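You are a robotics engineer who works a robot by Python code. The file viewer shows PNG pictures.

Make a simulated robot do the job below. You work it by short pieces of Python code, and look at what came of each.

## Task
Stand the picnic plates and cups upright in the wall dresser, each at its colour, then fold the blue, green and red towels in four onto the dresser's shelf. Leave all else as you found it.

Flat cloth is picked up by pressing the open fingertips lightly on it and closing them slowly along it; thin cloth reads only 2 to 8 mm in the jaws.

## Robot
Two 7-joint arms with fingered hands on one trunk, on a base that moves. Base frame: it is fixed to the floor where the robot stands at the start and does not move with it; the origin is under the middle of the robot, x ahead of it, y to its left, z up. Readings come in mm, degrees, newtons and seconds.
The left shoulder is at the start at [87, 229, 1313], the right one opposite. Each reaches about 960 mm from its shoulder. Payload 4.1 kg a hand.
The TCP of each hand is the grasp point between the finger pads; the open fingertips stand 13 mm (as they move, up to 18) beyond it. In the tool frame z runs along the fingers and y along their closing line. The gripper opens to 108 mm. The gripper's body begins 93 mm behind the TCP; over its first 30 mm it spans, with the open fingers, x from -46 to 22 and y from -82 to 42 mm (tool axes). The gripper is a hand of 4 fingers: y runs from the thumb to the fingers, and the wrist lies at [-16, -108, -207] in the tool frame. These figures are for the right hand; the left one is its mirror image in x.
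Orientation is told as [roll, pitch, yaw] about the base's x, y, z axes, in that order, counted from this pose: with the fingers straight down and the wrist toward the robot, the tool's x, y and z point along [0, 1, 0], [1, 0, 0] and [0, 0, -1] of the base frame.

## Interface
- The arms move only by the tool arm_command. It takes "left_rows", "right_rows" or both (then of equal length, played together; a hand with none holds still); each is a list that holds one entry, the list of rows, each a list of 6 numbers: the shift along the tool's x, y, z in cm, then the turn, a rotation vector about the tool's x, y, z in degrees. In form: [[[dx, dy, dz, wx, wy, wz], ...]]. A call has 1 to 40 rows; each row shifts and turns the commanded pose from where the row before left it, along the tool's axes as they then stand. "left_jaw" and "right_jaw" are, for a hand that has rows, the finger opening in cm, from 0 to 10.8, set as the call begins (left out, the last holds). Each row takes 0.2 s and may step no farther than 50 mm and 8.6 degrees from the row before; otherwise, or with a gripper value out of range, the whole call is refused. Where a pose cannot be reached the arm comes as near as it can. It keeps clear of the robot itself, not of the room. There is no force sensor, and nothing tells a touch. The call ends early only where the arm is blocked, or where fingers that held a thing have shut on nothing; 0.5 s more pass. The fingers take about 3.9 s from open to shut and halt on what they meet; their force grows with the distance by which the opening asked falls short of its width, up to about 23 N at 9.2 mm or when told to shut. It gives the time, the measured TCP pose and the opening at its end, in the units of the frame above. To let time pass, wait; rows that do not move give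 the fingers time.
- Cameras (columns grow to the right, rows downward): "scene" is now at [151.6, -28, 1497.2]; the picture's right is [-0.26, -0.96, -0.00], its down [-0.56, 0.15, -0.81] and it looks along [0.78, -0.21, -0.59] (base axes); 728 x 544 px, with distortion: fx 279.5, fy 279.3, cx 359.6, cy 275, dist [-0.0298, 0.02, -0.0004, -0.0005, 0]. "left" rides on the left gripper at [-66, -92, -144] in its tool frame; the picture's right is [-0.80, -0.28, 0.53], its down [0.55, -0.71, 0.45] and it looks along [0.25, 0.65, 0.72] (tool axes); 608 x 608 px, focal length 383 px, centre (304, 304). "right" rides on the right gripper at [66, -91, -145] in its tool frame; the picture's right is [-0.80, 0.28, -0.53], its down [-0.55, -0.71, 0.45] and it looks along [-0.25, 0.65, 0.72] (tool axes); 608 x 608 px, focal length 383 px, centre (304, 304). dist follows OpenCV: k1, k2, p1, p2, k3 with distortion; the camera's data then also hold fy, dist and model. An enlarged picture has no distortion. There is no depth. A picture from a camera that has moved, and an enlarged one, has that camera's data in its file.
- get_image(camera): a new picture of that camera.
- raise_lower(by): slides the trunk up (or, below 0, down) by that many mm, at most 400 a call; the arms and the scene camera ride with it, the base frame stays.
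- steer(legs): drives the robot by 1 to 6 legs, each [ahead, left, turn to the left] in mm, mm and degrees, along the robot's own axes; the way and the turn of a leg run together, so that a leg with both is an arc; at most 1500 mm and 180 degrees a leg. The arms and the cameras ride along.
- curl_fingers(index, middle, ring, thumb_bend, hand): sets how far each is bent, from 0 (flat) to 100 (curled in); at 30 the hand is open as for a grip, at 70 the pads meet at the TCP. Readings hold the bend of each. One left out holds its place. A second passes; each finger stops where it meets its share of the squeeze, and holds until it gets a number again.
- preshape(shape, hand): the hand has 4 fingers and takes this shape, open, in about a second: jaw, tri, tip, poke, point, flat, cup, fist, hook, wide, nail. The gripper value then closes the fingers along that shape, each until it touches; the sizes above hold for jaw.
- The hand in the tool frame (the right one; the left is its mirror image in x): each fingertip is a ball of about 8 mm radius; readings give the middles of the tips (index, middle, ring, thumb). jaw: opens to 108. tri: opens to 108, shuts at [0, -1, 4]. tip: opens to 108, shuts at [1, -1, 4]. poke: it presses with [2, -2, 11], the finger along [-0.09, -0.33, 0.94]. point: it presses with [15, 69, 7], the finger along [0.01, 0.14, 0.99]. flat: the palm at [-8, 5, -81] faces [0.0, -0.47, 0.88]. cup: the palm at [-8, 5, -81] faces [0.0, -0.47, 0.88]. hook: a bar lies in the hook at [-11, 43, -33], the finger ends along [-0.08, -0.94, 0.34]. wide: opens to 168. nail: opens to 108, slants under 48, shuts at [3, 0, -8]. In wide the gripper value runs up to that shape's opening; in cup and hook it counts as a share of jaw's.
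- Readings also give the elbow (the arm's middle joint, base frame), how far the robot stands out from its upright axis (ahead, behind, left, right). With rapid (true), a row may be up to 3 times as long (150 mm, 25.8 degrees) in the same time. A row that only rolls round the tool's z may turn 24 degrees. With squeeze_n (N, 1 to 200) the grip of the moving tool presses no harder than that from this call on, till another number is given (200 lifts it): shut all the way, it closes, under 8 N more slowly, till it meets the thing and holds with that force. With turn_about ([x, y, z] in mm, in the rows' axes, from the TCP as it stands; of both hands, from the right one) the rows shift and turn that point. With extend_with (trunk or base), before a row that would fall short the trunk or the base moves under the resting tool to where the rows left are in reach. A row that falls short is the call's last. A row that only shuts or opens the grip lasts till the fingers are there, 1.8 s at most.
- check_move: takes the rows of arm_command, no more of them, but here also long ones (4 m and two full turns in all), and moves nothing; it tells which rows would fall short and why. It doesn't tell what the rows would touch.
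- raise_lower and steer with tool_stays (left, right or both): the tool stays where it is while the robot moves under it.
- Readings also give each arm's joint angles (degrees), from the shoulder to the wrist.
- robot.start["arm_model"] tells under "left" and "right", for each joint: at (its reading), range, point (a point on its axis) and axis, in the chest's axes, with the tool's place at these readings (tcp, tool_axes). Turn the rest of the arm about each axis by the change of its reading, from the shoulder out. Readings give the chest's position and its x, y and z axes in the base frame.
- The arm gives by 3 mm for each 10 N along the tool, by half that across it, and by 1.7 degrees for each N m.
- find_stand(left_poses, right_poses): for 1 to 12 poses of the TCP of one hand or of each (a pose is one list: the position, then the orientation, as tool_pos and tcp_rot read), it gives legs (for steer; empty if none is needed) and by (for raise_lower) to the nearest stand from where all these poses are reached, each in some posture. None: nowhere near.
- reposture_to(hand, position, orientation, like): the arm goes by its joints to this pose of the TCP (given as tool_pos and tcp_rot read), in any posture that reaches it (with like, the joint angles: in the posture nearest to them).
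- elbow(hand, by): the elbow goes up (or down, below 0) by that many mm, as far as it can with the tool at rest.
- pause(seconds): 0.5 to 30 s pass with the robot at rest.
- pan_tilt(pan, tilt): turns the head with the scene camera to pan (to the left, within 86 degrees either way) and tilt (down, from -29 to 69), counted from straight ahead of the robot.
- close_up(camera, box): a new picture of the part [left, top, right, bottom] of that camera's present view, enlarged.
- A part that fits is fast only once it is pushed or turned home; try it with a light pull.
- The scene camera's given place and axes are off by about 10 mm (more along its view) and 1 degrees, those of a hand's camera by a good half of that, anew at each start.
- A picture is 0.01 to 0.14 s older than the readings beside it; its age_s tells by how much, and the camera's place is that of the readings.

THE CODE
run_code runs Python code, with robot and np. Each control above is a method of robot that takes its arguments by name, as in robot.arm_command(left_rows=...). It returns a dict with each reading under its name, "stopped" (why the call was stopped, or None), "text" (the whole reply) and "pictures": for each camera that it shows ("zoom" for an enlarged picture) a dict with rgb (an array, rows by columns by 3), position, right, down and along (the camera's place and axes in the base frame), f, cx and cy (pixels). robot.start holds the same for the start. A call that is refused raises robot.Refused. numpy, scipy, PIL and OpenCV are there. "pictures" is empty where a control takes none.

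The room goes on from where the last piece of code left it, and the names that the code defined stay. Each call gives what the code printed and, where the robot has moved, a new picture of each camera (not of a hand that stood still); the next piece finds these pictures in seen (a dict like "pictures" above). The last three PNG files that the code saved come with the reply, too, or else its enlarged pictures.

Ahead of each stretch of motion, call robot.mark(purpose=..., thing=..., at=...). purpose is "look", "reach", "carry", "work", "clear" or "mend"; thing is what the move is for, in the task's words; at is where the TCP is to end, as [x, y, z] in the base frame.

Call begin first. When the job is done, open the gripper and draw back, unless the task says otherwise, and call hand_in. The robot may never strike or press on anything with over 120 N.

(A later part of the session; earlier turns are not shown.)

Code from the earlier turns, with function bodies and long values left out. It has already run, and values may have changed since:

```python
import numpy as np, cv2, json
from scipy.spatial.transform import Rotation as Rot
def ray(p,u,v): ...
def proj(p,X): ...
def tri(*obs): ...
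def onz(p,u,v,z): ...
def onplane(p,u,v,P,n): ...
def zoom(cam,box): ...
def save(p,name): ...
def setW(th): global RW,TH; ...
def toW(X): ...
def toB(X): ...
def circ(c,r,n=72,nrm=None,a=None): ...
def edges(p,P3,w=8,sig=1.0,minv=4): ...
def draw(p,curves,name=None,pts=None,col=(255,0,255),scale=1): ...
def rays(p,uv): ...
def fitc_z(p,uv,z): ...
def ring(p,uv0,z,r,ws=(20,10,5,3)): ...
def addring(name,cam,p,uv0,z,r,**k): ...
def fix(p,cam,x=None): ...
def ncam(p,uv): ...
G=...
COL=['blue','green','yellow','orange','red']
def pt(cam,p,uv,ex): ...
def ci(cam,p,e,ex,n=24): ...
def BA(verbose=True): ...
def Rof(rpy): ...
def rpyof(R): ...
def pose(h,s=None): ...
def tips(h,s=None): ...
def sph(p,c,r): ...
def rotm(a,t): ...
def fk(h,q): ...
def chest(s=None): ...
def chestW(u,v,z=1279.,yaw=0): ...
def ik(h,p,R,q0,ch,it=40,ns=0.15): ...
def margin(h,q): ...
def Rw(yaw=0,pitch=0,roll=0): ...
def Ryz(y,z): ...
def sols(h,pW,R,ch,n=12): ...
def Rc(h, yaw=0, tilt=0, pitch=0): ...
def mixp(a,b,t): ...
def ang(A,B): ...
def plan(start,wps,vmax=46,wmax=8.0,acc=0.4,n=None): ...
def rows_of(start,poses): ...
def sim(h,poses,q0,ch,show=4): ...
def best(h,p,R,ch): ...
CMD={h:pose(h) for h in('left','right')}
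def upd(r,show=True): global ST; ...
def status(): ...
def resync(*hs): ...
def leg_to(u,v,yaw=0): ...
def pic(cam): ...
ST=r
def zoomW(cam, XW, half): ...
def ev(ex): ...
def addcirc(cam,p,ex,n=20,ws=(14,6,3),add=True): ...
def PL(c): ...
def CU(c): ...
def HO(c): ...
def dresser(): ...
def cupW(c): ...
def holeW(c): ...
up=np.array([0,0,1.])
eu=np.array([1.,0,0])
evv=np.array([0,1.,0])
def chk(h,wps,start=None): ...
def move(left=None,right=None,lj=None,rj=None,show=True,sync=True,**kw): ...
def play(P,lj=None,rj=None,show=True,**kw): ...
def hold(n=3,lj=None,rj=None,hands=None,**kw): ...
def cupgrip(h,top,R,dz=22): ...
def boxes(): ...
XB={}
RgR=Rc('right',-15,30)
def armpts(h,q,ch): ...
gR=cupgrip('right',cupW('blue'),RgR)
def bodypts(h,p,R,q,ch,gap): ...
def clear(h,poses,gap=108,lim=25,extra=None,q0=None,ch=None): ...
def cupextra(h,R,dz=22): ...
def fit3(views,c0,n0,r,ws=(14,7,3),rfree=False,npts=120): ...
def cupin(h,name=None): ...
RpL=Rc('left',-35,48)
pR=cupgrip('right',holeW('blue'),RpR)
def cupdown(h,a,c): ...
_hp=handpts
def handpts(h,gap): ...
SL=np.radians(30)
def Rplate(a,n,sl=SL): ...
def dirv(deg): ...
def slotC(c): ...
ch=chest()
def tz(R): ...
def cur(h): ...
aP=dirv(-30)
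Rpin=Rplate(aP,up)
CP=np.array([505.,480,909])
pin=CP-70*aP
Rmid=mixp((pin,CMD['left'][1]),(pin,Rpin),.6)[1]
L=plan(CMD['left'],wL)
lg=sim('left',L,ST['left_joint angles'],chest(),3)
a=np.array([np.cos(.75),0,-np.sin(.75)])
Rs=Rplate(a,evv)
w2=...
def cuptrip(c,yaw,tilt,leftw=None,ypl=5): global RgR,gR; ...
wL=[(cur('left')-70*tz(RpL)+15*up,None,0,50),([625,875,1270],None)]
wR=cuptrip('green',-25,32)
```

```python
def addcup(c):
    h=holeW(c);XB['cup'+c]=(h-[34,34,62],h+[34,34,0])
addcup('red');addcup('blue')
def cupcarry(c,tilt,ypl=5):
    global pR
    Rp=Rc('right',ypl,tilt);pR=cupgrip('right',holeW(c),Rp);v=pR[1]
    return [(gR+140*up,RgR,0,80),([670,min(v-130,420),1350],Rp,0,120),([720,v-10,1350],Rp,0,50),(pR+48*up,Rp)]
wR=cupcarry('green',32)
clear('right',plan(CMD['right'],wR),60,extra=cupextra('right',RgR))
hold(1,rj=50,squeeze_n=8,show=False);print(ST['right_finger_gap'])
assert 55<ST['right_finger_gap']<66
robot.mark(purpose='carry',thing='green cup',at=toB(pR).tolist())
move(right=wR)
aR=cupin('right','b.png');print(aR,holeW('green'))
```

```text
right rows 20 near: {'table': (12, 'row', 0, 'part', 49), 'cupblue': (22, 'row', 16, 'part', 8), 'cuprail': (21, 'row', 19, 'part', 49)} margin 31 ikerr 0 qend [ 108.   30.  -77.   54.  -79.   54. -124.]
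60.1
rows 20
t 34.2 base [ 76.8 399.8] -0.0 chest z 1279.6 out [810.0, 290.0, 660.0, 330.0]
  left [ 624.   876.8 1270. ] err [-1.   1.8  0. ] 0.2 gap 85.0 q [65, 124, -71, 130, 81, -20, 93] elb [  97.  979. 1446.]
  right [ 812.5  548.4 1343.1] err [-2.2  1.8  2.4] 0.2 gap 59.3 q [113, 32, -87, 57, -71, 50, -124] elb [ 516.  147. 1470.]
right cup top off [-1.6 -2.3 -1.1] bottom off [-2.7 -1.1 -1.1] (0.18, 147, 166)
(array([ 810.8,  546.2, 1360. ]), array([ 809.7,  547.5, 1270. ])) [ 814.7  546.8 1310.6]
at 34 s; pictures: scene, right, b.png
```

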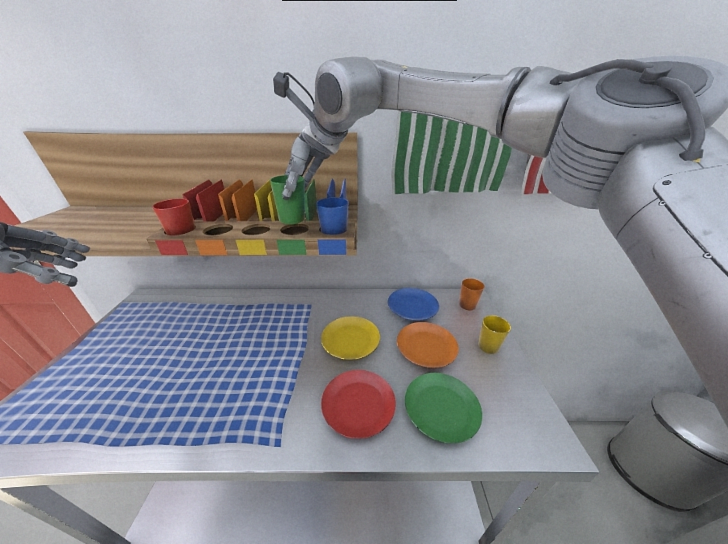

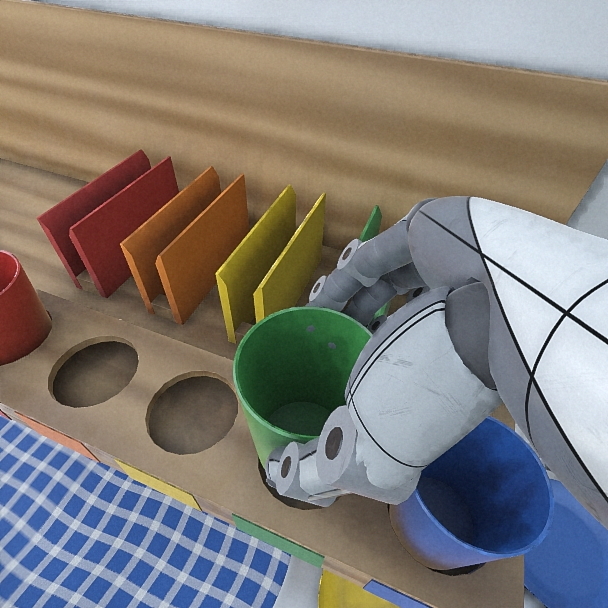

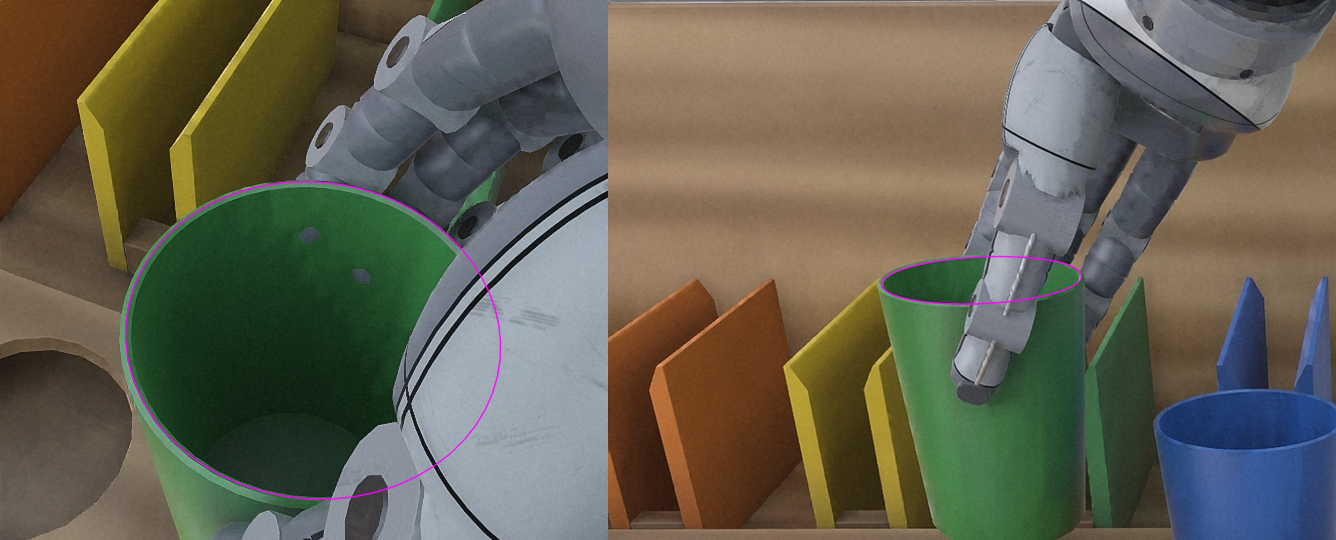

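```python
G['rc']=34.2
aR=cupin('right');print(aR)
move(right=cupdown('right',aR,'green'),show=False)
robot.mark(purpose='clear',thing='green cup',at=CMD['right'][0].tolist())
hold(1,rj=84,show=False)
def cuptrip(c,yaw,tilt):
    global RgR,gR
    RgR=Rc('right',yaw,tilt);gR=cupgrip('right',cupW(c),RgR);p=cur('right');z0=tz(CMD['right'][1])
    return [(p-30*z0+45*up,None,0,30),([690,min(p[1]-130,400),1365],None,0,120),([690,200,1230],mixp((p,CMD['right'][1]),(p,RgR),.5)[1],0,120),(gR-100*tz(RgR)+25*up,RgR,0,70),(gR,RgR,22)]
wR=cuptrip('yellow',-32,35)
clear('right',plan(CMD['right'],wR),86)
addcup('green')
```

```text
right cup top off [-1.3 -2.3 -1.2] bottom off [-3.4 -1.  -1.2] (0.22, 150, 174)
(array([ 811.1,  546.2, 1359.9]), array([ 809.1,  547.6, 1269.9]))
right rows 23 near: {'div1': (14, 'row', 0, 'part', 8), 'cupblue': (15, 'row', 0, 'part', 10)} margin 34 ikerr 0 qend [  65.   77.  -84.   90. -126.   24.  -80.]
at 37 s; pictures: scene, right, 147_zoom.png, 149_zoom.png
```

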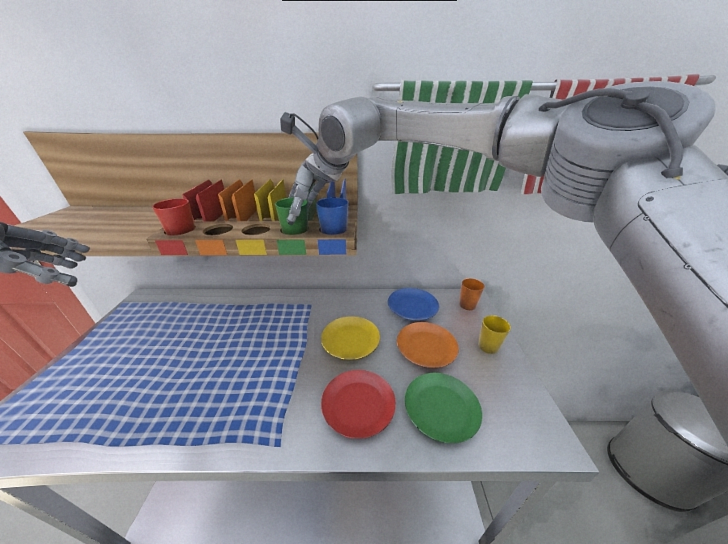

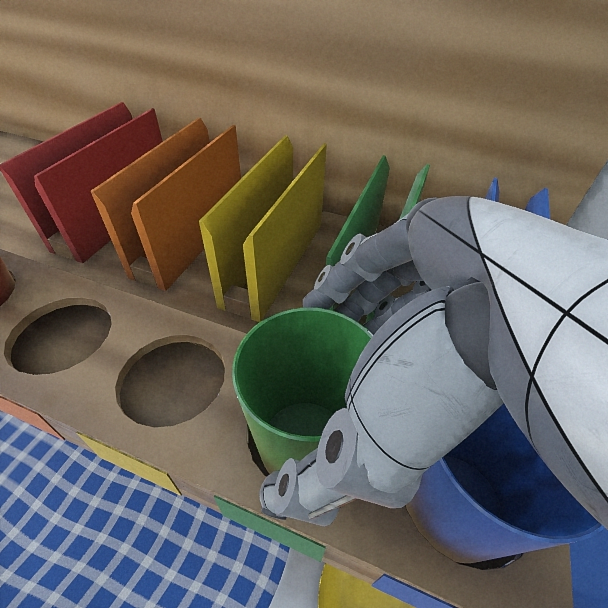

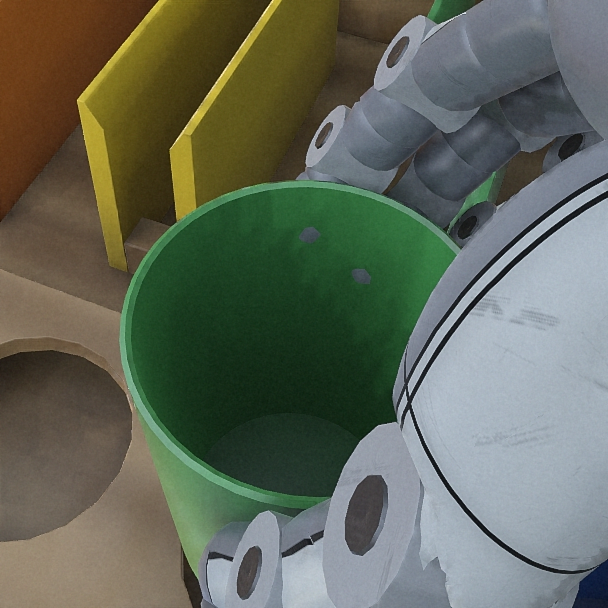

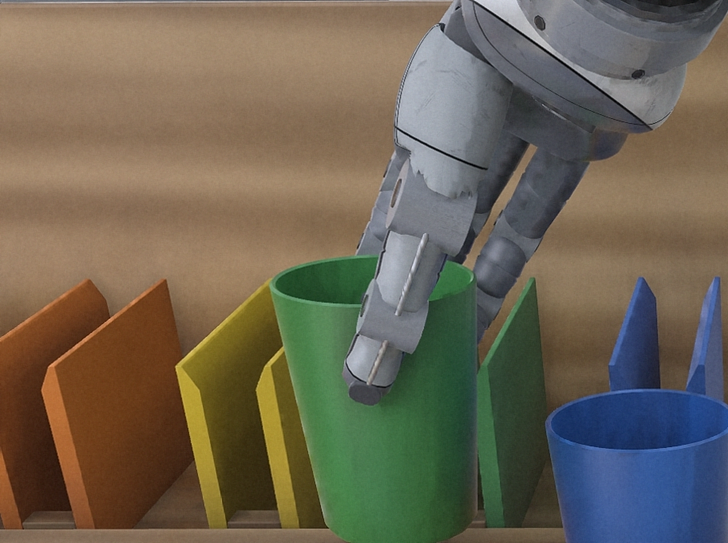

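```python
robot.mark(purpose='reach',thing='yellow cup',at=toB(gR).tolist())
move(right=wR,show=False)
wR=cupcarry('yellow',35)
r=chk('right',wR+[(pR,None)])
clear('right',plan(CMD['right'],wR),60,extra=cupextra('right',RgR))
hold(1,rj=50,squeeze_n=8,show=False);print(ST['right_finger_gap'])
assert 55<ST['right_finger_gap']<66 and 'every row' in r['text']
robot.mark(purpose='carry',thing='yellow cup',at=toB(pR).tolist())
move(right=wR)
aR=cupin('right','b.png');print(aR,holeW('yellow'))
```

```text
every row is in reach
right fingertips at the last pose, as now bent (base frame): [[1025.0, 335.0, 1297.0], [1022.0, 321.0, 1286.0], [1019.0, 304.0, 1278.0], [925.0, 347.0, 1289.0]]
right rows 22 near: {'table': (11, 'row', 0, 'part', 49), 'cupgreen': (21, 'row', 18, 'part', 8), 'cuprail': (21, 'row', 21, 'part', 49)} margin 36 ikerr 0 qend [ 109.   18.  -75.   42.  -80.   53. -124.]
60.5
rows 22
t 49.6 base [ 76.7 399.9] -0.0 chest z 1278.6 out [810.0, 290.0, 660.0, 300.0]
  left [ 623.9  876.8 1270.2] err [-1.1  1.8  0.2] 0.2 gap 85.0 q [65, 124, -71, 130, 81, -20, 93] elb [  97.  979. 1445.]
  right [ 811.4  635.9 1343. ] err [-3.3  1.4  2.3] 0.3 gap 59.7 q [113, 20, -84, 45, -72, 49, -123] elb [ 520.  224. 1451.]
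right cup top off [-0.6 -2.2 -1.4] bottom off [-2.8  0.2 -1.4] (0.21, 146, 172)
(array([ 810.7,  634.1, 1359.6]), array([ 808.6,  636.5, 1269.6])) [ 814.7  634.9 1310.6]
at 50 s; pictures: scene, right, b.png
```

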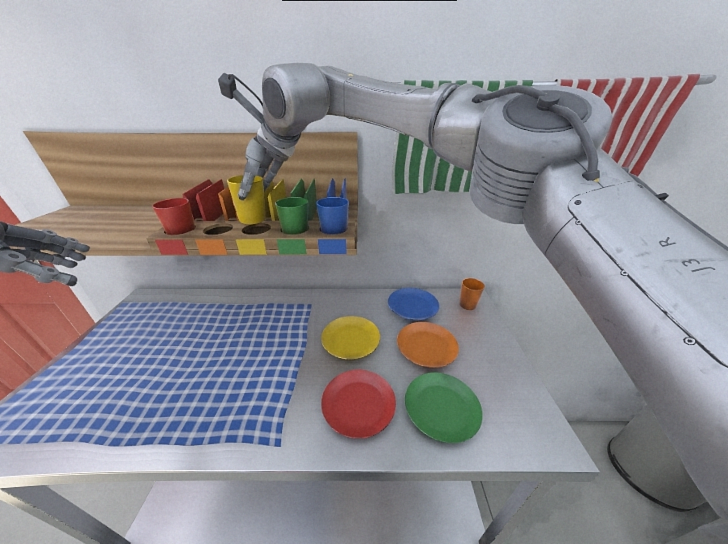

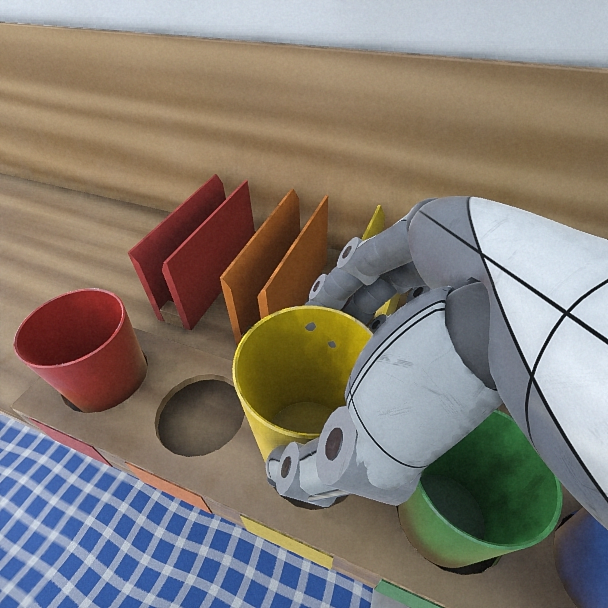

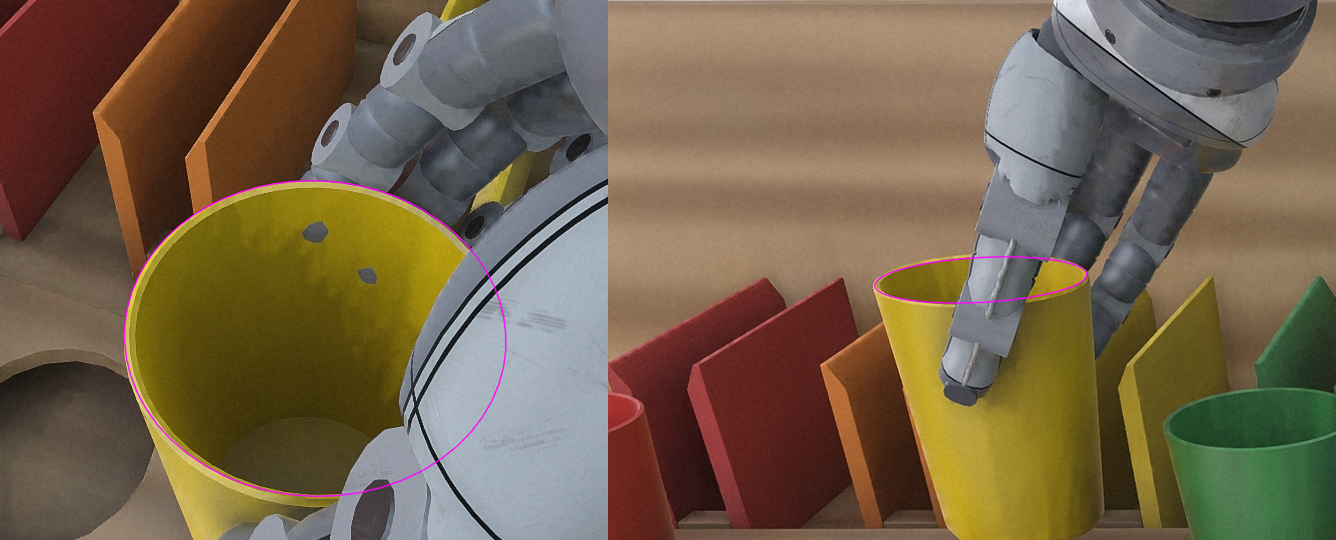

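```python
move(right=cupdown('right',aR,'yellow'),show=False)
robot.mark(purpose='clear',thing='yellow cup',at=CMD['right'][0].tolist())
hold(1,rj=84,show=True)
wR=cuptrip('orange',-45,40)
XB['gtowel']=([950,20,1285],[1000,320,1535]);XB['rtowel']=([950,-330,1280],[1000,-25,1535])
clear('right',plan(CMD['right'],wR),86)
addcup('yellow')
for t in(38,42):
  for y in(5,12):
    Rp=Rc('right',y,t);p=cupgrip('right',holeW('orange'),Rp)
    chk('right',[(cur('right')+60*up,None),(p+48*up+4*eu,Rp),(p+4*eu,Rp)])
```

```text
rows 1
t 52.6 base [ 76.8 399.8] -0.0 chest z 1278.6 out [820.0, 290.0, 660.0, 300.0]
  left [ 623.9  876.9 1270.1] err [-1.1  1.9  0.1] 0.2 gap 85.0 q [65, 124, -71, 130, 81, -20, 93] elb [  97.  979. 1445.]
  right [ 817.4  634.9 1293.1] err [-2.8  1.2  1.8] 0.3 gap 83.5 q [110, 20, -86, 48, -75, 45, -121] elb [ 529.  217. 1429.]
right rows 26 near: {'div2': (14, 'row', 0, 'part', 8), 'cupgreen': (14, 'row', 0, 'part', 10), 'cupblue': (24, 'row', 6, 'part', 8)} margin 33 ikerr 0 qend [  70.   52.  -85.   45. -100.   21.  -99.]
every row is in reach
right fingertips at the last pose, as now bent (base frame): [[1057.0, 417.0, 1297.0], [1053.0, 403.0, 1286.0], [1050.0, 387.0, 1277.0], [957.0, 429.0, 1288.0]]
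right hand would fall short: row 2 (row 2: the arm would meet the robot's body; short by 6.0 mm and 0.0 degrees; another posture of the arm reaches the last pose; with extend_with the robot looks for a place from which the rows are in reach)
right fingertips at the last pose, as now bent (base frame): [[1057.0, 423.0, 1297.0], [1055.0, 409.0, 1286.0], [1054.0, 392.0, 1277.0], [957.0, 423.0, 1288.0]]
every row is in reach
right fingertips at the last pose, as now bent (base frame): [[1057.0, 417.0, 1298.0], [1053.0, 404.0, 1286.0], [1050.0, 388.0, 1275.0], [957.0, 429.0, 1288.0]]
every row is in reach
right fingertips at the last pose, as now bent (base frame): [[1057.0, 423.0, 1298.0], [1055.0, 410.0, 1286.0], [1054.0, 393.0, 1275.0], [957.0, 423.0, 1288.0]]
at 53 s; pictures: scene, right
```

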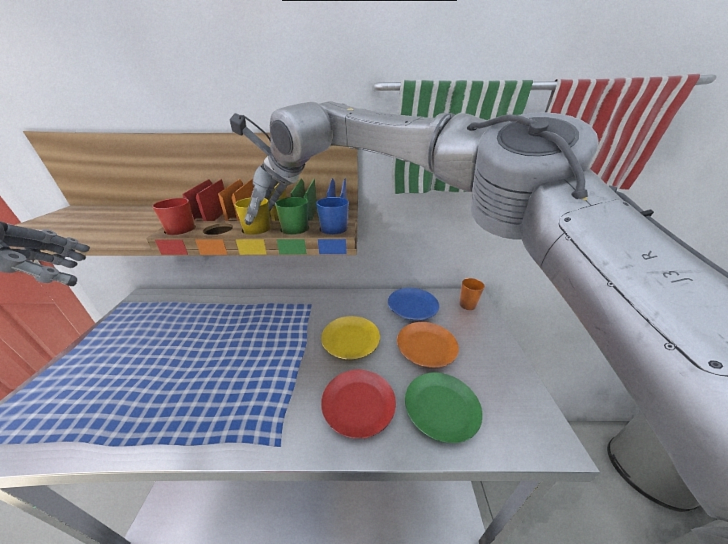

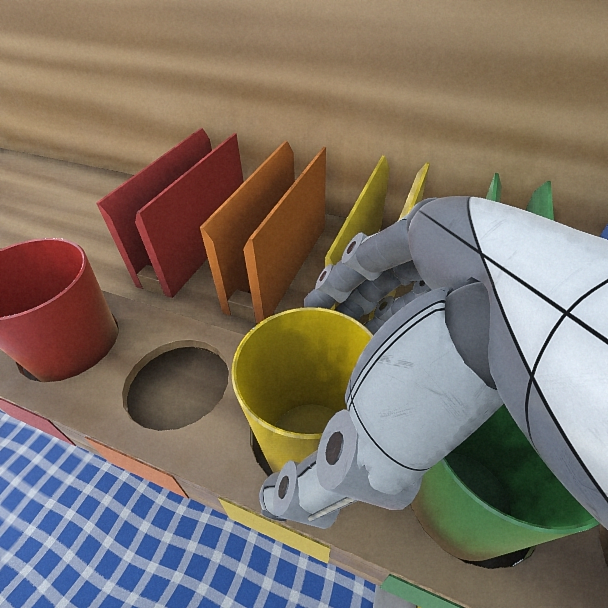

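```python
wR=cuptrip('orange',-45,42)
del XB['cupyellow'];clear('right',plan(CMD['right'],wR),86);addcup('yellow')
robot.mark(purpose='reach',thing='orange cup',at=toB(gR).tolist())
move(right=wR)
Rp=Rc('right',5,42);pR=cupgrip('right',holeW('orange'),Rp)
wR=[(gR+[-30,0,90],RgR,0,60),([700,200,1230],mixp((pR,RgR),(pR,Rp),.7)[1],0,150),([675,520,1355],Rp,0,120),([715,pR[1]-3,1355],Rp,0,45),(pR+48*up+4*eu,Rp)]
r=chk('right',wR+[(pR+4*eu,None)])
clear('right',plan(CMD['right'],wR+[(pR+4*eu,None)]),60,extra=cupextra('right',RgR));
```

```text
right rows 26 near: {'div2': (14, 'row', 0, 'part', 8), 'cupgreen': (14, 'row', 0, 'part', 10), 'cupblue': (24, 'row', 6, 'part', 8)} margin 33 ikerr 0 qend [  69.   52.  -85.   45. -100.   18.  -99.]
rows 26
t 58.8 base [ 76.8 399.8] -0.0 chest z 1279.9 out [940.0, 290.0, 660.0, 530.0]
  left [ 624.   876.2 1270.1] err [-1.   1.2  0.1] 0.2 gap 85.0 q [65, 124, -71, 130, 81, -20, 93] elb [  97.  979. 1446.]
  right [964.1  35.2 972.9] err [-0.2  2.   1.9] 0.2 gap 83.9 q [75, 53, -98, 48, -97, 14, -91] elb [ 486.  -51. 1268.]
every row is in reach
right fingertips at the last pose, as now bent (base frame): [[1057.0, 417.0, 1298.0], [1053.0, 404.0, 1286.0], [1050.0, 388.0, 1275.0], [957.0, 429.0, 1288.0]]
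right rows 26 near: {'table': (11, 'row', 0, 'part', 49), 'cuprail': (-2, 'row', 24, 'part', 49), 'cupred': (21, 'row', 25, 'part', 37), 'cupyellow': (8, 'row', 25, 'part', 10), 'shelf': (0, 'row', 25, 'part', 49), 'div3': (24, 'row', 25, 'part', 6)} margin 25 ikerr 0 qend [ 106.    5.  -73.   29.  -80.   45. -125.]
at 59 s; pictures: scene, right
```

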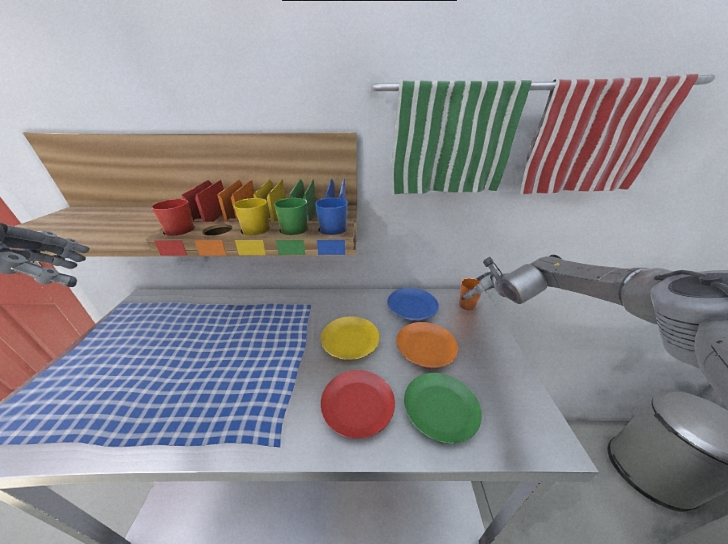

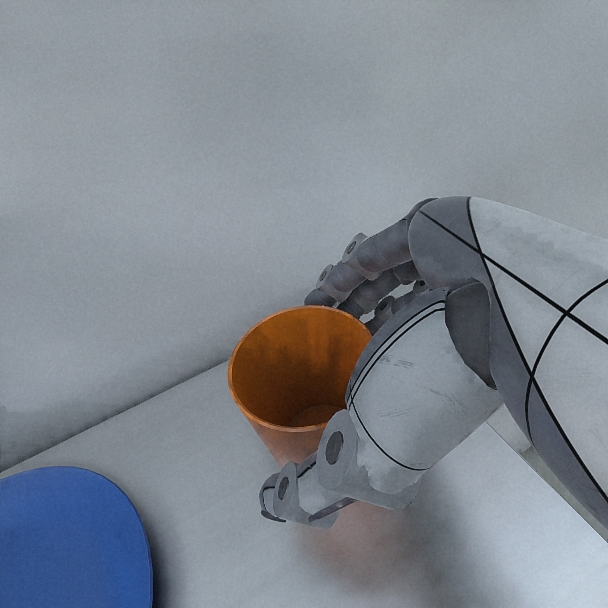

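```python
hold(1,rj=50,squeeze_n=8,show=False);print(ST['right_finger_gap'])
assert 55<ST['right_finger_gap']<66
robot.mark(purpose='carry',thing='orange cup',at=toB(pR).tolist())
move(right=wR)
aR=cupin('right','b.png');print(aR,holeW('orange'))
```

```text
60.1
rows 25
t 66.6 base [ 76.7 399.9] -0.0 chest z 1279.2 out [810.0, 290.0, 660.0, 310.0]
  left [ 623.9  876.7 1270.3] err [-1.1  1.7  0.3] 0.2 gap 85.0 q [65, 124, -71, 130, 81, -20, 93] elb [  97.  979. 1446.]
  right [ 815.1  723.8 1343. ] err [-3.7  1.6  2.4] 0.5 gap 59.3 q [112, 6, -80, 27, -69, 46, -127] elb [ 509.  310. 1417.]
right cup top off [-1.9 -1.8 -2.6] bottom off [-3.3  0.4 -2.5] (0.21, 146, 179)
(array([ 813.1,  722.9, 1358.5]), array([ 811.8,  725. , 1268.5])) [ 814.7  723.  1310.6]
at 67 s; pictures: scene, right, b.png
```

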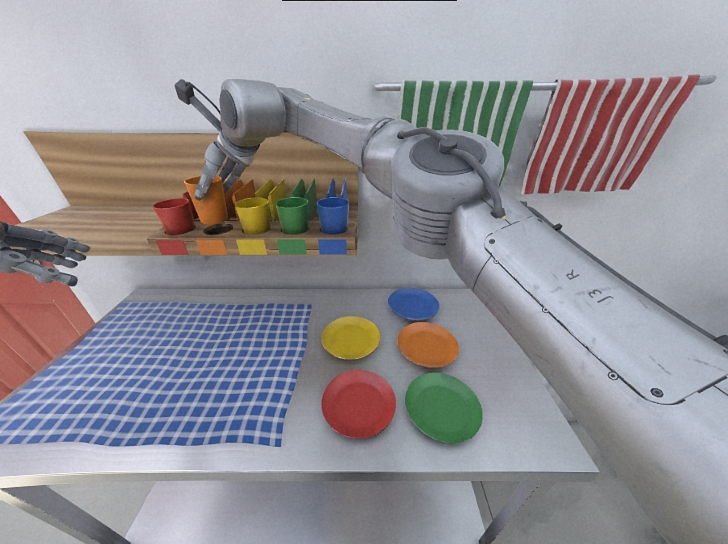

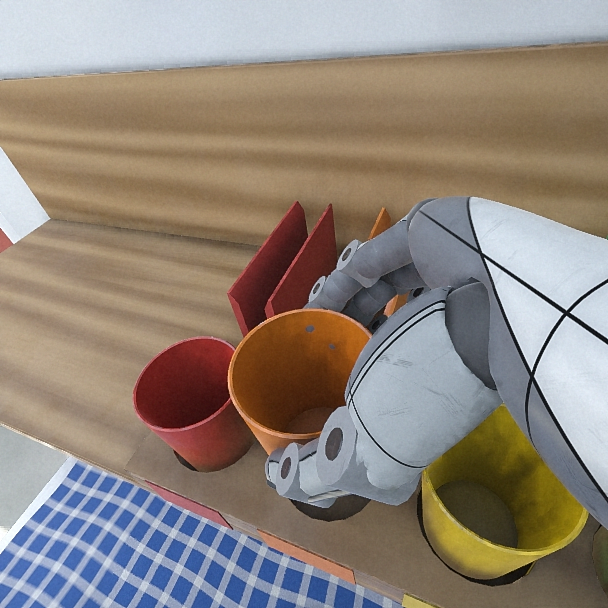

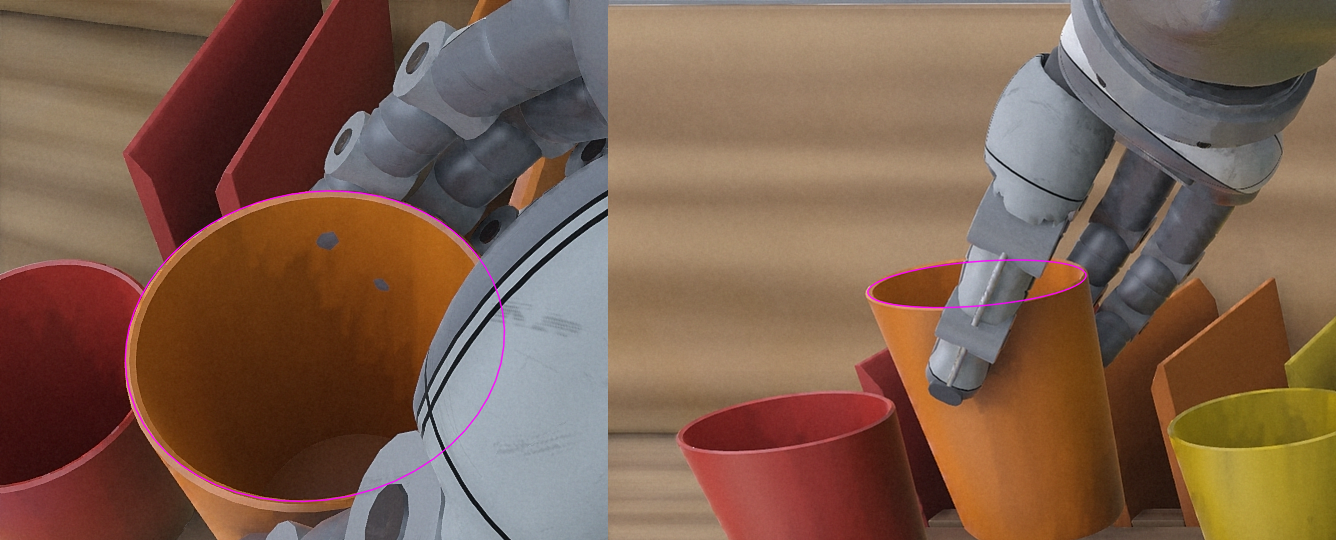

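```python
move(right=cupdown('right',aR,'orange'),show=False)
robot.mark(purpose='clear',thing='orange cup',at=CMD['right'][0].tolist())
hold(1,rj=84,show=True)
addcup('orange')
def plateextra(sl=SL):
    # plate rim in the tool frame for a pinch at r=70
    a=np.array([0,np.sin(sl),np.cos(sl)]);n=np.array([0,np.cos(sl),-np.sin(sl)]);c=np.array([0,0,3.5])+70*a
    return np.array([np.r_[x+n*9,1] for x in circ(c,85,20,nrm=n)]+[np.r_[x-n*10,1] for x in circ(c,55,12,nrm=n)])
def tcp_for(C,a,n,sl=SL):
    R=Rplate(a,n,sl);return np.array(C)-70*np.array(a)-3.5*tz(R),R
def an(yaw,dip,roll):
    M=Rot.from_euler('ZYX',[yaw,dip,-roll],degrees=True).as_matrix();return M[:,0],M[:,2]
print(an(0,45,90))
def carryplate(c,C0,a0):
    S=slotC(c);v=S[1];vm=np.clip(v,470,760)
    return [(*tcp_for(C0+[-5,0,45],a0,up),0,35),(*tcp_for([640,(C0[1]+vm)/2,1080],*an(-12,32,45)),0,120),(*tcp_for([655,vm,1410],*an(0,42,88)),0,90),(*tcp_for([860,v,1430],*an(0,42,90)),0,70),tcp_for(S+[0,0,105],*an(0,42,90))]
C0=np.array([505.,480,909]);a0=dirv(-30)
for u0,zc_ in((10,1279),(10,1380),(-30,1330)):
    ch=chestW(u0,400,zc_);print('stand',u0,zc_)
    p,R=tcp_for(C0,a0,up)
    for q,P in sols('left',p,R,ch,10)[:4]:
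        print('  start',q.round())
        for c in('red','yellow','blue'): clear('left',plan((toB(p),R),carryplate(c,C0,a0)),0,lim=10,extra=plateextra(),q0=q,ch=ch)
```

```text
rows 1
t 69.4 base [ 76.8 399.8] -0.0 chest z 1279.2 out [820.0, 290.0, 660.0, 310.0]
  left [ 623.9  877.  1270.1] err [-1.1  2.   0.1] 0.2 gap 85.0 q [65, 124, -71, 130, 81, -20, 93] elb [  97.  979. 1446.]
  right [ 817.5  722.1 1294.3] err [-3.7  1.3  2. ] 0.4 gap 84.6 q [109, 8, -82, 33, -72, 42, -123] elb [ 520.  295. 1398.]
(array([ 0.7,  0. , -0.7]), array([0., 1., 0.]))
stand 10 1279
  start [  1.  54. -59. 135. 100.  40. -75.]
left rows 25 near: {'back': (10, 'row', 24, 'part', 41)} margin 1 ikerr 1449 qend [ 101.   34.   61.   25.  143.   77. -118.]
left rows 24 near: {'back': (10, 'row', 23, 'part', 41)} margin 1 ikerr 592 qend [ 107.    6.   78.   53.  121.   79. -120.]
left rows 24 near: {'back': (10, 'row', 23, 'part', 41)} margin 1 ikerr 270 qend [108.   0.  64.  40. 125.  80. -97.]
  start [-26.  20. -31. 122.  -3.   7.   7.]
left rows 25 near: {'back': (10, 'row', 24, 'part', 41)} margin 1 ikerr 48 qend [ 99.  44. -40.  31.  53. -75.  96.]
left rows 24 near: {'back': (10, 'row', 23, 'part', 41)} margin 1 ikerr 171 qend [108.   9.  58.  29. -48. -78.  85.]
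left rows 24 near: {'back': (10, 'row', 23, 'part', 41)} margin 1 ikerr 145 qend [113.   3.  38.  12. -37. -75. 108.]
  start [-27.  13. -23. 115. -43.  17.  46.]
left rows 25 near: {'back': (10, 'row', 24, 'part', 41)} margin 1 ikerr 35 qend [ 99.  44. -40.  31.  53. -75.  96.]
left rows 24 near: {'back': (10, 'row', 23, 'part', 41)} margin 1 ikerr 69 qend [ 99.  39. -50.  51.  53. -82. 121.]
left rows 24 near: {'back': (10, 'row', 23, 'part', 41)} margin 1 ikerr 145 qend [113.   3.  38.  12. -37. -75. 108.]
  start [-25.  22. -31. 128.  27.   2. -21.]
left rows 25 near: {'back': (10, 'row', 24, 'part', 41)} margin 1 ikerr 107 qend [ 99.  44. -40.  31.  53. -75.  96.]
left rows 24 near: {'back': (10, 'row', 23, 'part', 41)} margin 1 ikerr 80 qend [108.   9.  58.  29. -49. -77.  85.]
left rows 24 near: {'back': (10, 'row', 23, 'part', 41)} margin 1 ikerr 145 qend [113.   3.  38.  12. -37. -75. 108.]
stand 10 1380
  start [-13.  37. -48. 115.  61.  27. -47.]
left rows 25 near: {'back': (10, 'row', 24, 'part', 41)} margin 1 ikerr 156 qend [ 95.  18.  58.  37. -36. -75.  68.]
left rows 24 near: {'back': (10, 'row', 23, 'part', 41)} margin 1 ikerr 50 qend [ 94.   0.  50.  49. -40. -80.  80.]
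left rows 24 near: {'back': (10, 'row', 23, 'part', 41)} margin 1 ikerr 118 qend [ 93.  -6.  25.  42. -29. -83. 104.]
  start [-22.  22. -35. 107.  14.  21.  -8.]
left rows 25 near: {'back': (10, 'row', 24, 'part', 41)} margin 1 ikerr 128 qend [ 80.  46. -28.  55.  43. -78. 105.]
left rows 24 near: {'back': (10, 'row', 23, 'part', 41)} margin 1 ikerr 66 qend [ 93.   1.  50.  49. -39. -80.  80.]
left rows 24 near: {'back': (10, 'row', 23, 'part', 41)} margin 1 ikerr 118 qend [ 93.  -6.  25.  42. -29. -83. 104.]
  start [ -28.    2.   -4.  115.  107.  -35. -104.]
left rows 25 near: {'back': (10, 'row', 24, 'part', 41)} margin 1 ikerr 156 qend [ 95.  18.  58.  37. -36. -75.  68.]
left rows 24 near: {'back': (10, 'row', 23, 'part', 41)} margin 1 ikerr 50 qend [ 94.   0.  50.  49. -40. -80.  80.]
left rows 24 near: {'back': (10, 'row', 23, 'part', 41)} margin 1 ikerr 118 qend [ 93.  -6.  25.  42. -29. -83. 104.]
  start [-24.  14. -28. 101. -14.  25.  15.]
left rows 25 near: {'back': (10, 'row', 24, 'part', 41)} margin 1 ikerr 47 qend [ 80.  46. -28.  55.  43. -78. 105.]
left rows 24 near: {'back': (10, 'row', 23, 'part', 41)} margin 1 ikerr 118 qend [ 93.   1.  49.  49. -39. -80.  80.]
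left rows 24 near: {'back': (10, 'row', 23, 'part', 41)} margin 1 ikerr 118 qend [ 93.  -6.  25.  42. -29. -83. 104.]
stand -30 1330
  start [-21.  12. -23. 104. -31.  20.  34.]
left rows 25 near: {'back': (10, 'row', 24, 'part', 41)} margin 1 ikerr 22 qend [102.  49. -81.  36.  85. -60. 105.]
left rows 24 near: {'back': (10, 'row', 23, 'part', 41)} margin 1 ikerr 128 qend [ 97.  32. -45.  38.  47. -75. 115.]
left rows 24 near: {'back': (10, 'row', 23, 'part', 41)} margin 1 ikerr 64 qend [111.   7. -36.   5.  33. -66. 116.]
  start [-19.  19. -31. 111.   1.  12.   5.]
left rows 25 near: {'back': (10, 'row', 24, 'part', 41)} margin 1 ikerr 85 qend [104.  39. -79.  15.  89. -60.  92.]
left rows 24 near: {'back': (10, 'row', 23, 'part', 41)} margin 1 ikerr 89 qend [105.  14.  43.  14. -35. -68.  94.]
left rows 24 near: {'back': (10, 'row', 23, 'part', 41)} margin 1 ikerr 64 qend [111.   7. -36.   5.  33. -66. 116.]
  start [-18.  23. -33. 116.  30.   9. -20.]
left rows 25 near: {'back': (10, 'row', 24, 'part', 41)} margin 1 ikerr 191 qend [ 96.  46. -58.  36.  66. -68. 103.]
left rows 24 near: {'back': (10, 'row', 23, 'part', 41)} margin 1 ikerr 51 qend [105.  14.  44.  14. -36. -68.  93.]
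left rows 24 near: {'back': (10, 'row', 23, 'part', 41)} margin 1 ikerr 64 qend [111.   7. -36.   5.  33. -66. 116.]
  start [-22.  13. -14. 121.  97. -17. -87.]
left rows 25 near: {'back': (10, 'row', 24, 'part', 41)} margin 1 ikerr 110 qend [105.  36. -61.   7.  72. -60.  88.]
left rows 24 near: {'back': (10, 'row', 23, 'part', 41)} margin 1 ikerr 41 qend [105.  14.  44.  14. -36. -68.  93.]
left rows 24 near: {'back': (10, 'row', 23, 'part', 41)} margin 1 ikerr 64 qend [111.   7. -36.   5.  33. -66. 116.]
at 69 s; pictures: scene, right
```

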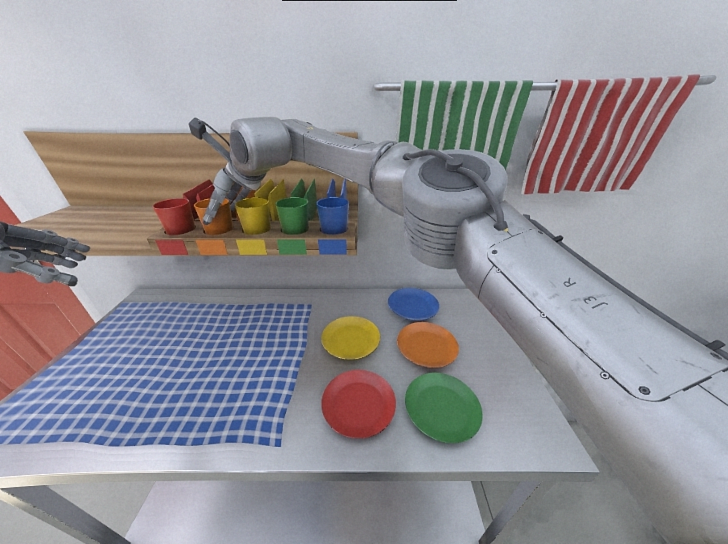

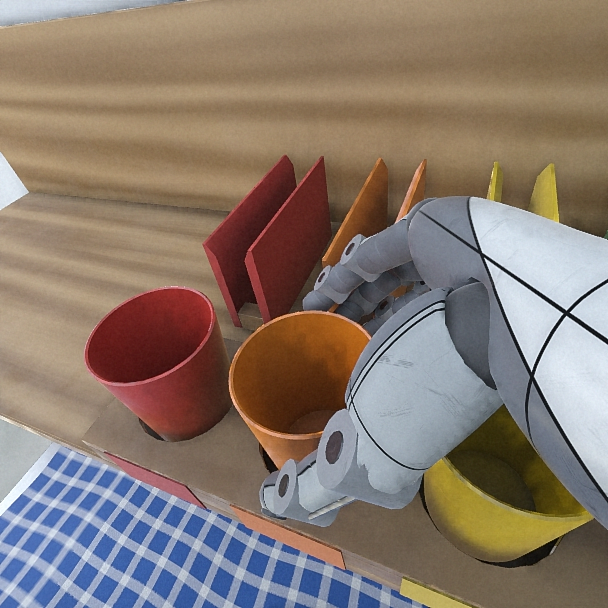

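```python
def carryplate(c,C0,a0,s=-1,vm=None,dip=42):
    S=slotC(c);v=S[1];vm=vm or np.clip(v,470,760)
    return [(*tcp_for(C0+[-5,0,45],a0,up),0,35),(*tcp_for([650,(C0[1]+vm)/2,1090],*an(-12,22,s*35)),0,120),(*tcp_for([665,vm,1410],*an(0,dip-10,s*80)),0,90),(*tcp_for([860,v,1430],*an(0,dip,s*90)),0,70),tcp_for(S+[0,0,105],*an(0,dip,s*90))]
ch=chestW(10,400,1380)
p,R=tcp_for(C0,a0,up)
for q0 in ([-22,22,-35,107,14,21,-8],[-13,37,-48,115,61,27,-47],[10,55,-90,100,-105,-60,140]):
    q,e,P=ik('left',toB(p),R,q0,ch,30,.02);print('start',q.round(),e)
    _=sim('left',plan((toB(p),R),carryplate('yellow',C0,a0,-1)),q,ch,3)
```

```text
start [-22.  22. -35. 107.  14.  21.  -8.] 7.36738725366893e-13
0 [441. 517. 922.] [-23.  22. -35. 109.  14.  19.  -8.] e 0 m 35 elb [ -55.  761. 1038.] wr [247. 647. 931.]
3 [ 491.  536. 1016.] [-20.  17. -27. 127.   4. -15.  -9.] e 0 m 17 elb [ -34.  735. 1023.] wr [ 290.  646. 1066.]
6 [ 564.  567. 1119.] [  3.  22. -27. 136.  -5. -56.  -6.] e 0 m 8 elb [ 123.  767. 1020.] wr [ 361.  631. 1217.]
9 [ 592.  595. 1248.] [ 29.  34. -27. 143.  10. -88.  -7.] e 0 m 1 elb [ 290.  827. 1116.] wr [ 395.  627. 1370.]
12 [ 600.  620. 1380.] [  53.   48.  -23.  142.   37. -103.  -10.] e 0 m 2 elb [ 380.  866. 1272.] wr [ 410.  628. 1515.]
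15 [ 694.  633. 1462.] [ 73.  54. -32. 118.  54. -95. -24.] e 0 m 20 elb [ 406.  864. 1394.] wr [ 516.  626. 1615.]
18 [ 828.  633. 1473.] [ 86.  47. -44.  83.  59. -83. -44.] e 0 m 32 elb [ 442.  798. 1446.] wr [ 665.  624. 1640.]
21 [ 910.  633. 1459.] [ 92.  38. -49.  57.  60. -72. -57.] e 0 m 43 elb [ 464.  730. 1467.] wr [ 748.  624. 1627.]
start [-13.  36. -48. 115.  61.  27. -46.] 1.0501614483382207e-11
0 [441. 517. 922.] [-14.  36. -46. 117.  62.  24. -48.] e 0 m 27 elb [   0.  846. 1064.] wr [247. 647. 931.]
3 [ 491.  536. 1016.] [-23.  -0. -13. 134.  41. -33. -53.] e 0 m 10 elb [ -47.  627. 1015.] wr [ 290.  646. 1066.]
6 [ 564.  567. 1119.] [ -1.  -2. -14. 138.   5. -63. -36.] e 0 m 6 elb [104. 621. 998.] wr [ 361.  631. 1217.]
9 [ 592.  595. 1248.] [ 26.  13. -15. 142.   6. -96. -30.] e 0 m 2 elb [ 283.  705. 1060.] wr [ 395.  627. 1370.]
12 [ 600.  620. 1380.] [  51.   30.  -13.  140.   28. -114.  -25.] e 9 m 1 elb [ 403.  777. 1209.] wr [ 410.  628. 1515.]
15 [ 694.  633. 1462.] [  68.   44.  -22.  117.   46. -105.  -32.] e 0 m 10 elb [ 430.  820. 1346.] wr [ 516.  626. 1615.]
18 [ 828.  633. 1473.] [ 82.  42. -35.  82.  52. -88. -48.] e 0 m 27 elb [ 453.  777. 1419.] wr [ 665.  624. 1640.]
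21 [ 910.  633. 1459.] [ 90.  35. -41.  56.  54. -75. -59.] e 0 m 40 elb [ 469.  718. 1452.] wr [ 748.  624. 1627.]
start [  17.   49.  -84.   93. -103.  -61.  146.] 3.466275957530529e-13
0 [441. 517. 922.] [  17.   50.  -83.   96. -102.  -60.  144.] e 0 m 28 elb [ 187.  909. 1127.] wr [247. 647. 931.]
3 [ 491.  536. 1016.] [ 18.  58. -74. 116. -76. -47. 110.] e 0 m 28 elb [ 187.  944. 1170.] wr [ 290.  646. 1066.]
6 [ 564.  567. 1119.] [ 34.  63. -72. 133. -30. -58.  63.] e 0 m 11 elb [ 259.  950. 1235.] wr [ 361.  631. 1217.]
9 [ 592.  595. 1248.] [ 58.  72. -72. 143.   6. -69.  40.] e 6 m 1 elb [ 309.  955. 1362.] wr [ 397.  628. 1369.]
12 [ 600.  620. 1380.] [ 82.  79. -68. 143.  41. -71.  19.] e 6 m 1 elb [ 302.  950. 1479.] wr [ 412.  628. 1516.]
15 [ 694.  633. 1462.] [ 96.  72. -68. 120.  64. -70. -11.] e 0 m 24 elb [ 339.  906. 1526.] wr [ 516.  626. 1615.]
18 [ 828.  633. 1473.] [ 99.  56. -71.  85.  73. -67. -37.] e 0 m 48 elb [ 408.  822. 1527.] wr [ 665.  624. 1640.]
21 [ 910.  633. 1459.] [ 99.  43. -70.  59.  75. -63. -52.] e 0 m 52 elb [ 448.  746. 1511.] wr [ 748.  624. 1627.]
at 69 s; pictures: none, as the robot has not moved
```

```python
def carryplate(c,C0,a0,dip=38):
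    S=slotC(c);v=S[1];vm=0.55*v+0.45*500-20
    return [(*tcp_for(C0+[-3,0,40],a0,up),0,30),(*tcp_for([660,(C0[1]+vm)/2,1070],*an(-38,20,-35)),0,120),(*tcp_for([690,vm,1400],*an(-38,25,-78)),0,80),(*tcp_for([860,(v*3+vm)/4,1435],*an(-10,dip,-90)),0,70),tcp_for(S+[0,0,105],*an(0,dip,-90))]
for u0,v0,zc_ in((10,400,1380),(30,400,1340),(0,400,1320),(20,440,1350)):
    ch=chestW(u0,v0,zc_);print('stand',u0,v0,zc_)
    p,R=tcp_for(C0,a0,up)
    for q0 in ([-22,22,-35,107,14,21,-8],[10,55,-90,100,-105,-60,140]):
        q,e,P=ik('left',toB(p),R,q0,ch,30,.02)
        for c in('red','yellow','blue'): clear('left',plan((toB(p),R),carryplate(c,C0,a0)),0,lim=9,extra=plateextra(),q0=q,ch=ch)
    for pit in(0,12,20):
        print('  blue drag',pit,best('right',[896,230,920],Rc('right',0,0,pit),ch))
```

```text
stand 10 400 1380
left rows 22 near: {} margin 12 ikerr 0 qend [ 98.  58. -78.  59.  89. -52. -67.]
left rows 21 near: {} margin 9 ikerr 0 qend [ 96.  46. -69.  67.  69. -60. -46.]
left rows 21 near: {} margin 8 ikerr 0 qend [101.  26. -68.  54.  61. -64. -38.]
left rows 22 near: {} margin 1 ikerr 710 qend [ 151.   40. -146.   78. -124.  -20.  171.]
left rows 21 near: {} margin 2 ikerr 0 qend [ 122.   41. -143.   48.  -23.   31.   91.]
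left rows 21 near: {} margin 1 ikerr 390 qend [ 131.   20. -146.   47.    1.   31.   96.]
  blue drag 0 
  blue drag 12 [ 59.  15. -67.  30.  26. -27.  58.] m28 | [ 57.   9. -38.  24.  13. -28.  41.] m22
  blue drag 20 [ 50.  10. -36.  31.  -7. -23.  56.] m29 | [ 52.  -2.   9.  26. -25. -21.  27.] m21
stand 30 400 1340
left rows 22 near: {} margin 8 ikerr 0 qend [ 96.  59. -66.  61.  83. -60. -67.]
left rows 21 near: {} margin 5 ikerr 0 qend [ 98.  47. -65.  69.  69. -65. -47.]
left rows 21 near: {} margin 4 ikerr 0 qend [104.  28. -66.  57.  63. -68. -38.]
left rows 22 near: {} margin 25 ikerr 0 qend [ 96.  55. -58.  33. -90.  63.  84.]
left rows 21 near: {} margin 1 ikerr 54 qend [ 127.   43. -143.   50.  -24.   34.   92.]
left rows 21 near: {} margin 1 ikerr 424 qend [ 135.   22. -146.   50.   -0.   33.   97.]
  blue drag 0 [ 64.  20. -66.  40.  46. -44.  45.] m38 | [ 64.  -1.  24.  22. -18. -46.  10.] m20
  blue drag 12 [ 56.  25. -64.  52.  21. -39.  62.] m48 | [ 49.  12. -29.  48.   7. -44.  38.] m35
  blue drag 20 [ 51.  25. -61.  54.   4. -36.  72.] m48 | [ 44.  12. -29.  51.  -5. -37.  45.] m35
stand 0 400 1320
left rows 22 near: {} margin 12 ikerr 0 qend [101.  49. -66.  40.  86. -61. -79.]
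left rows 21 near: {} margin 10 ikerr 0 qend [102.  41. -66.  53.  73. -64. -56.]
left rows 21 near: {} margin 9 ikerr 0 qend [109.  18. -67.  33.  69. -63. -52.]
left rows 22 near: {} margin 1 ikerr 63 qend [105.  40. -58.   3. -86.  63.  64.]
left rows 21 near: {} margin 7 ikerr 0 qend [ 119.   38. -136.   31.  -25.   45.   89.]
left rows 21 near: {} margin 1 ikerr 278 qend [ 115.   14. -146.    3.  -10.   57.   97.]
  blue drag 0 
  blue drag 12 [ 56.  12. -35.  38.  14. -40.  38.] m35 | [  72.   23.  -88.   21. -100.   23. -154.] m18
  blue drag 20 [ 52.  17. -46.  44.   5. -33.  57.] m40 | [ 50.   3.  -7.  40. -10. -34.  28.] m26
stand 20 440 1350
left rows 22 near: {} margin 8 ikerr 0 qend [ 94.  55. -62.  62.  77. -62. -63.]
left rows 21 near: {} margin 6 ikerr 0 qend [ 98.  42. -63.  65.  65. -66. -45.]
left rows 21 near: {} margin 7 ikerr 0 qend [105.  20. -64.  47.  60. -67. -41.]
left rows 22 near: {} margin 21 ikerr 0 qend [ 107.   55. -100.   37.  -57.   49.   86.]
left rows 21 near: {} margin 1 ikerr 294 qend [ 126.   37. -146.   48.  -20.   33.   94.]
left rows 21 near: {} margin 12 ikerr 0 qend [ 122.   21. -113.   49.  103.  -45.  -36.]
  blue drag 0 [ 64.  17. -58.  29.  48. -41.  32.] m27 | [ 73.  -0. 110.  33. 118.  36. 142.] m23
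  blue drag 12 [ 51.  18. -39.  44.  16. -38.  41.] m41 | [ 50.   6.  -5.  40.  -0. -40.  18.] m29
  blue drag 20 [ 47.  20. -43.  48.   3. -31.  54.] m43 | [ 45.   3.   1.  45.  -9. -33.  18.] m26
at 69 s; pictures: none, as the robot has not moved
```

```python
Rd=Rc('right',25,0,12)
p=cur('right');z0=tz(CMD['right'][1])
wR=[(p-25*z0+50*up,None,0,30),([680,590,1365],None,0,110),([645,425,990],Rd)]
del XB['cuporange'];clear('right',plan(CMD['right'],wR),84);addcup('orange')
r=chk('right',wR);assert 'every row' in r['text']
robot.mark(purpose='reach',thing='red plate',at=toB([578,425,1070]).tolist())
P=plan(CMD['right'],wR);play({'right':P[:5]},show=False);play({'right':P[5:]},rj=12,show=True)
```

```text
right rows 16 near: {'div2': (23, 'row', 0, 'part', 10), 'div3': (14, 'row', 0, 'part', 5), 'cupyellow': (13, 'row', 0, 'part', 10), 'cupgreen': (24, 'row', 5, 'part', 8)} margin 18 ikerr 0 qend [  97.   38. -102.  115. -146.   56.  -80.]
every row is in reach
right fingertips at the last pose, as now bent (base frame): [[795.0, 208.0, 997.0], [797.0, 190.0, 997.0], [798.0, 172.0, 1002.0], [700.0, 183.0, 979.0]]
rows 11
t 75.0 base [ 76.8 399.8] -0.0 chest z 1278.4 out [620.0, 290.0, 660.0, 360.0]
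  left [ 624.   876.9 1269.9] err [-1.   1.9 -0.1] 0.1 gap 85.0 q [65, 124, -71, 130, 82, -20, 93] elb [  97.  979. 1445.]
  right [643.4 426.  991.9] err [-1.6  1.   1.9] 0.2 gap 10.9 q [104, 35, -108, 115, -146, 54, -72] elb [ 535.  107. 1406.]
at 75 s; pictures: scene, right
```

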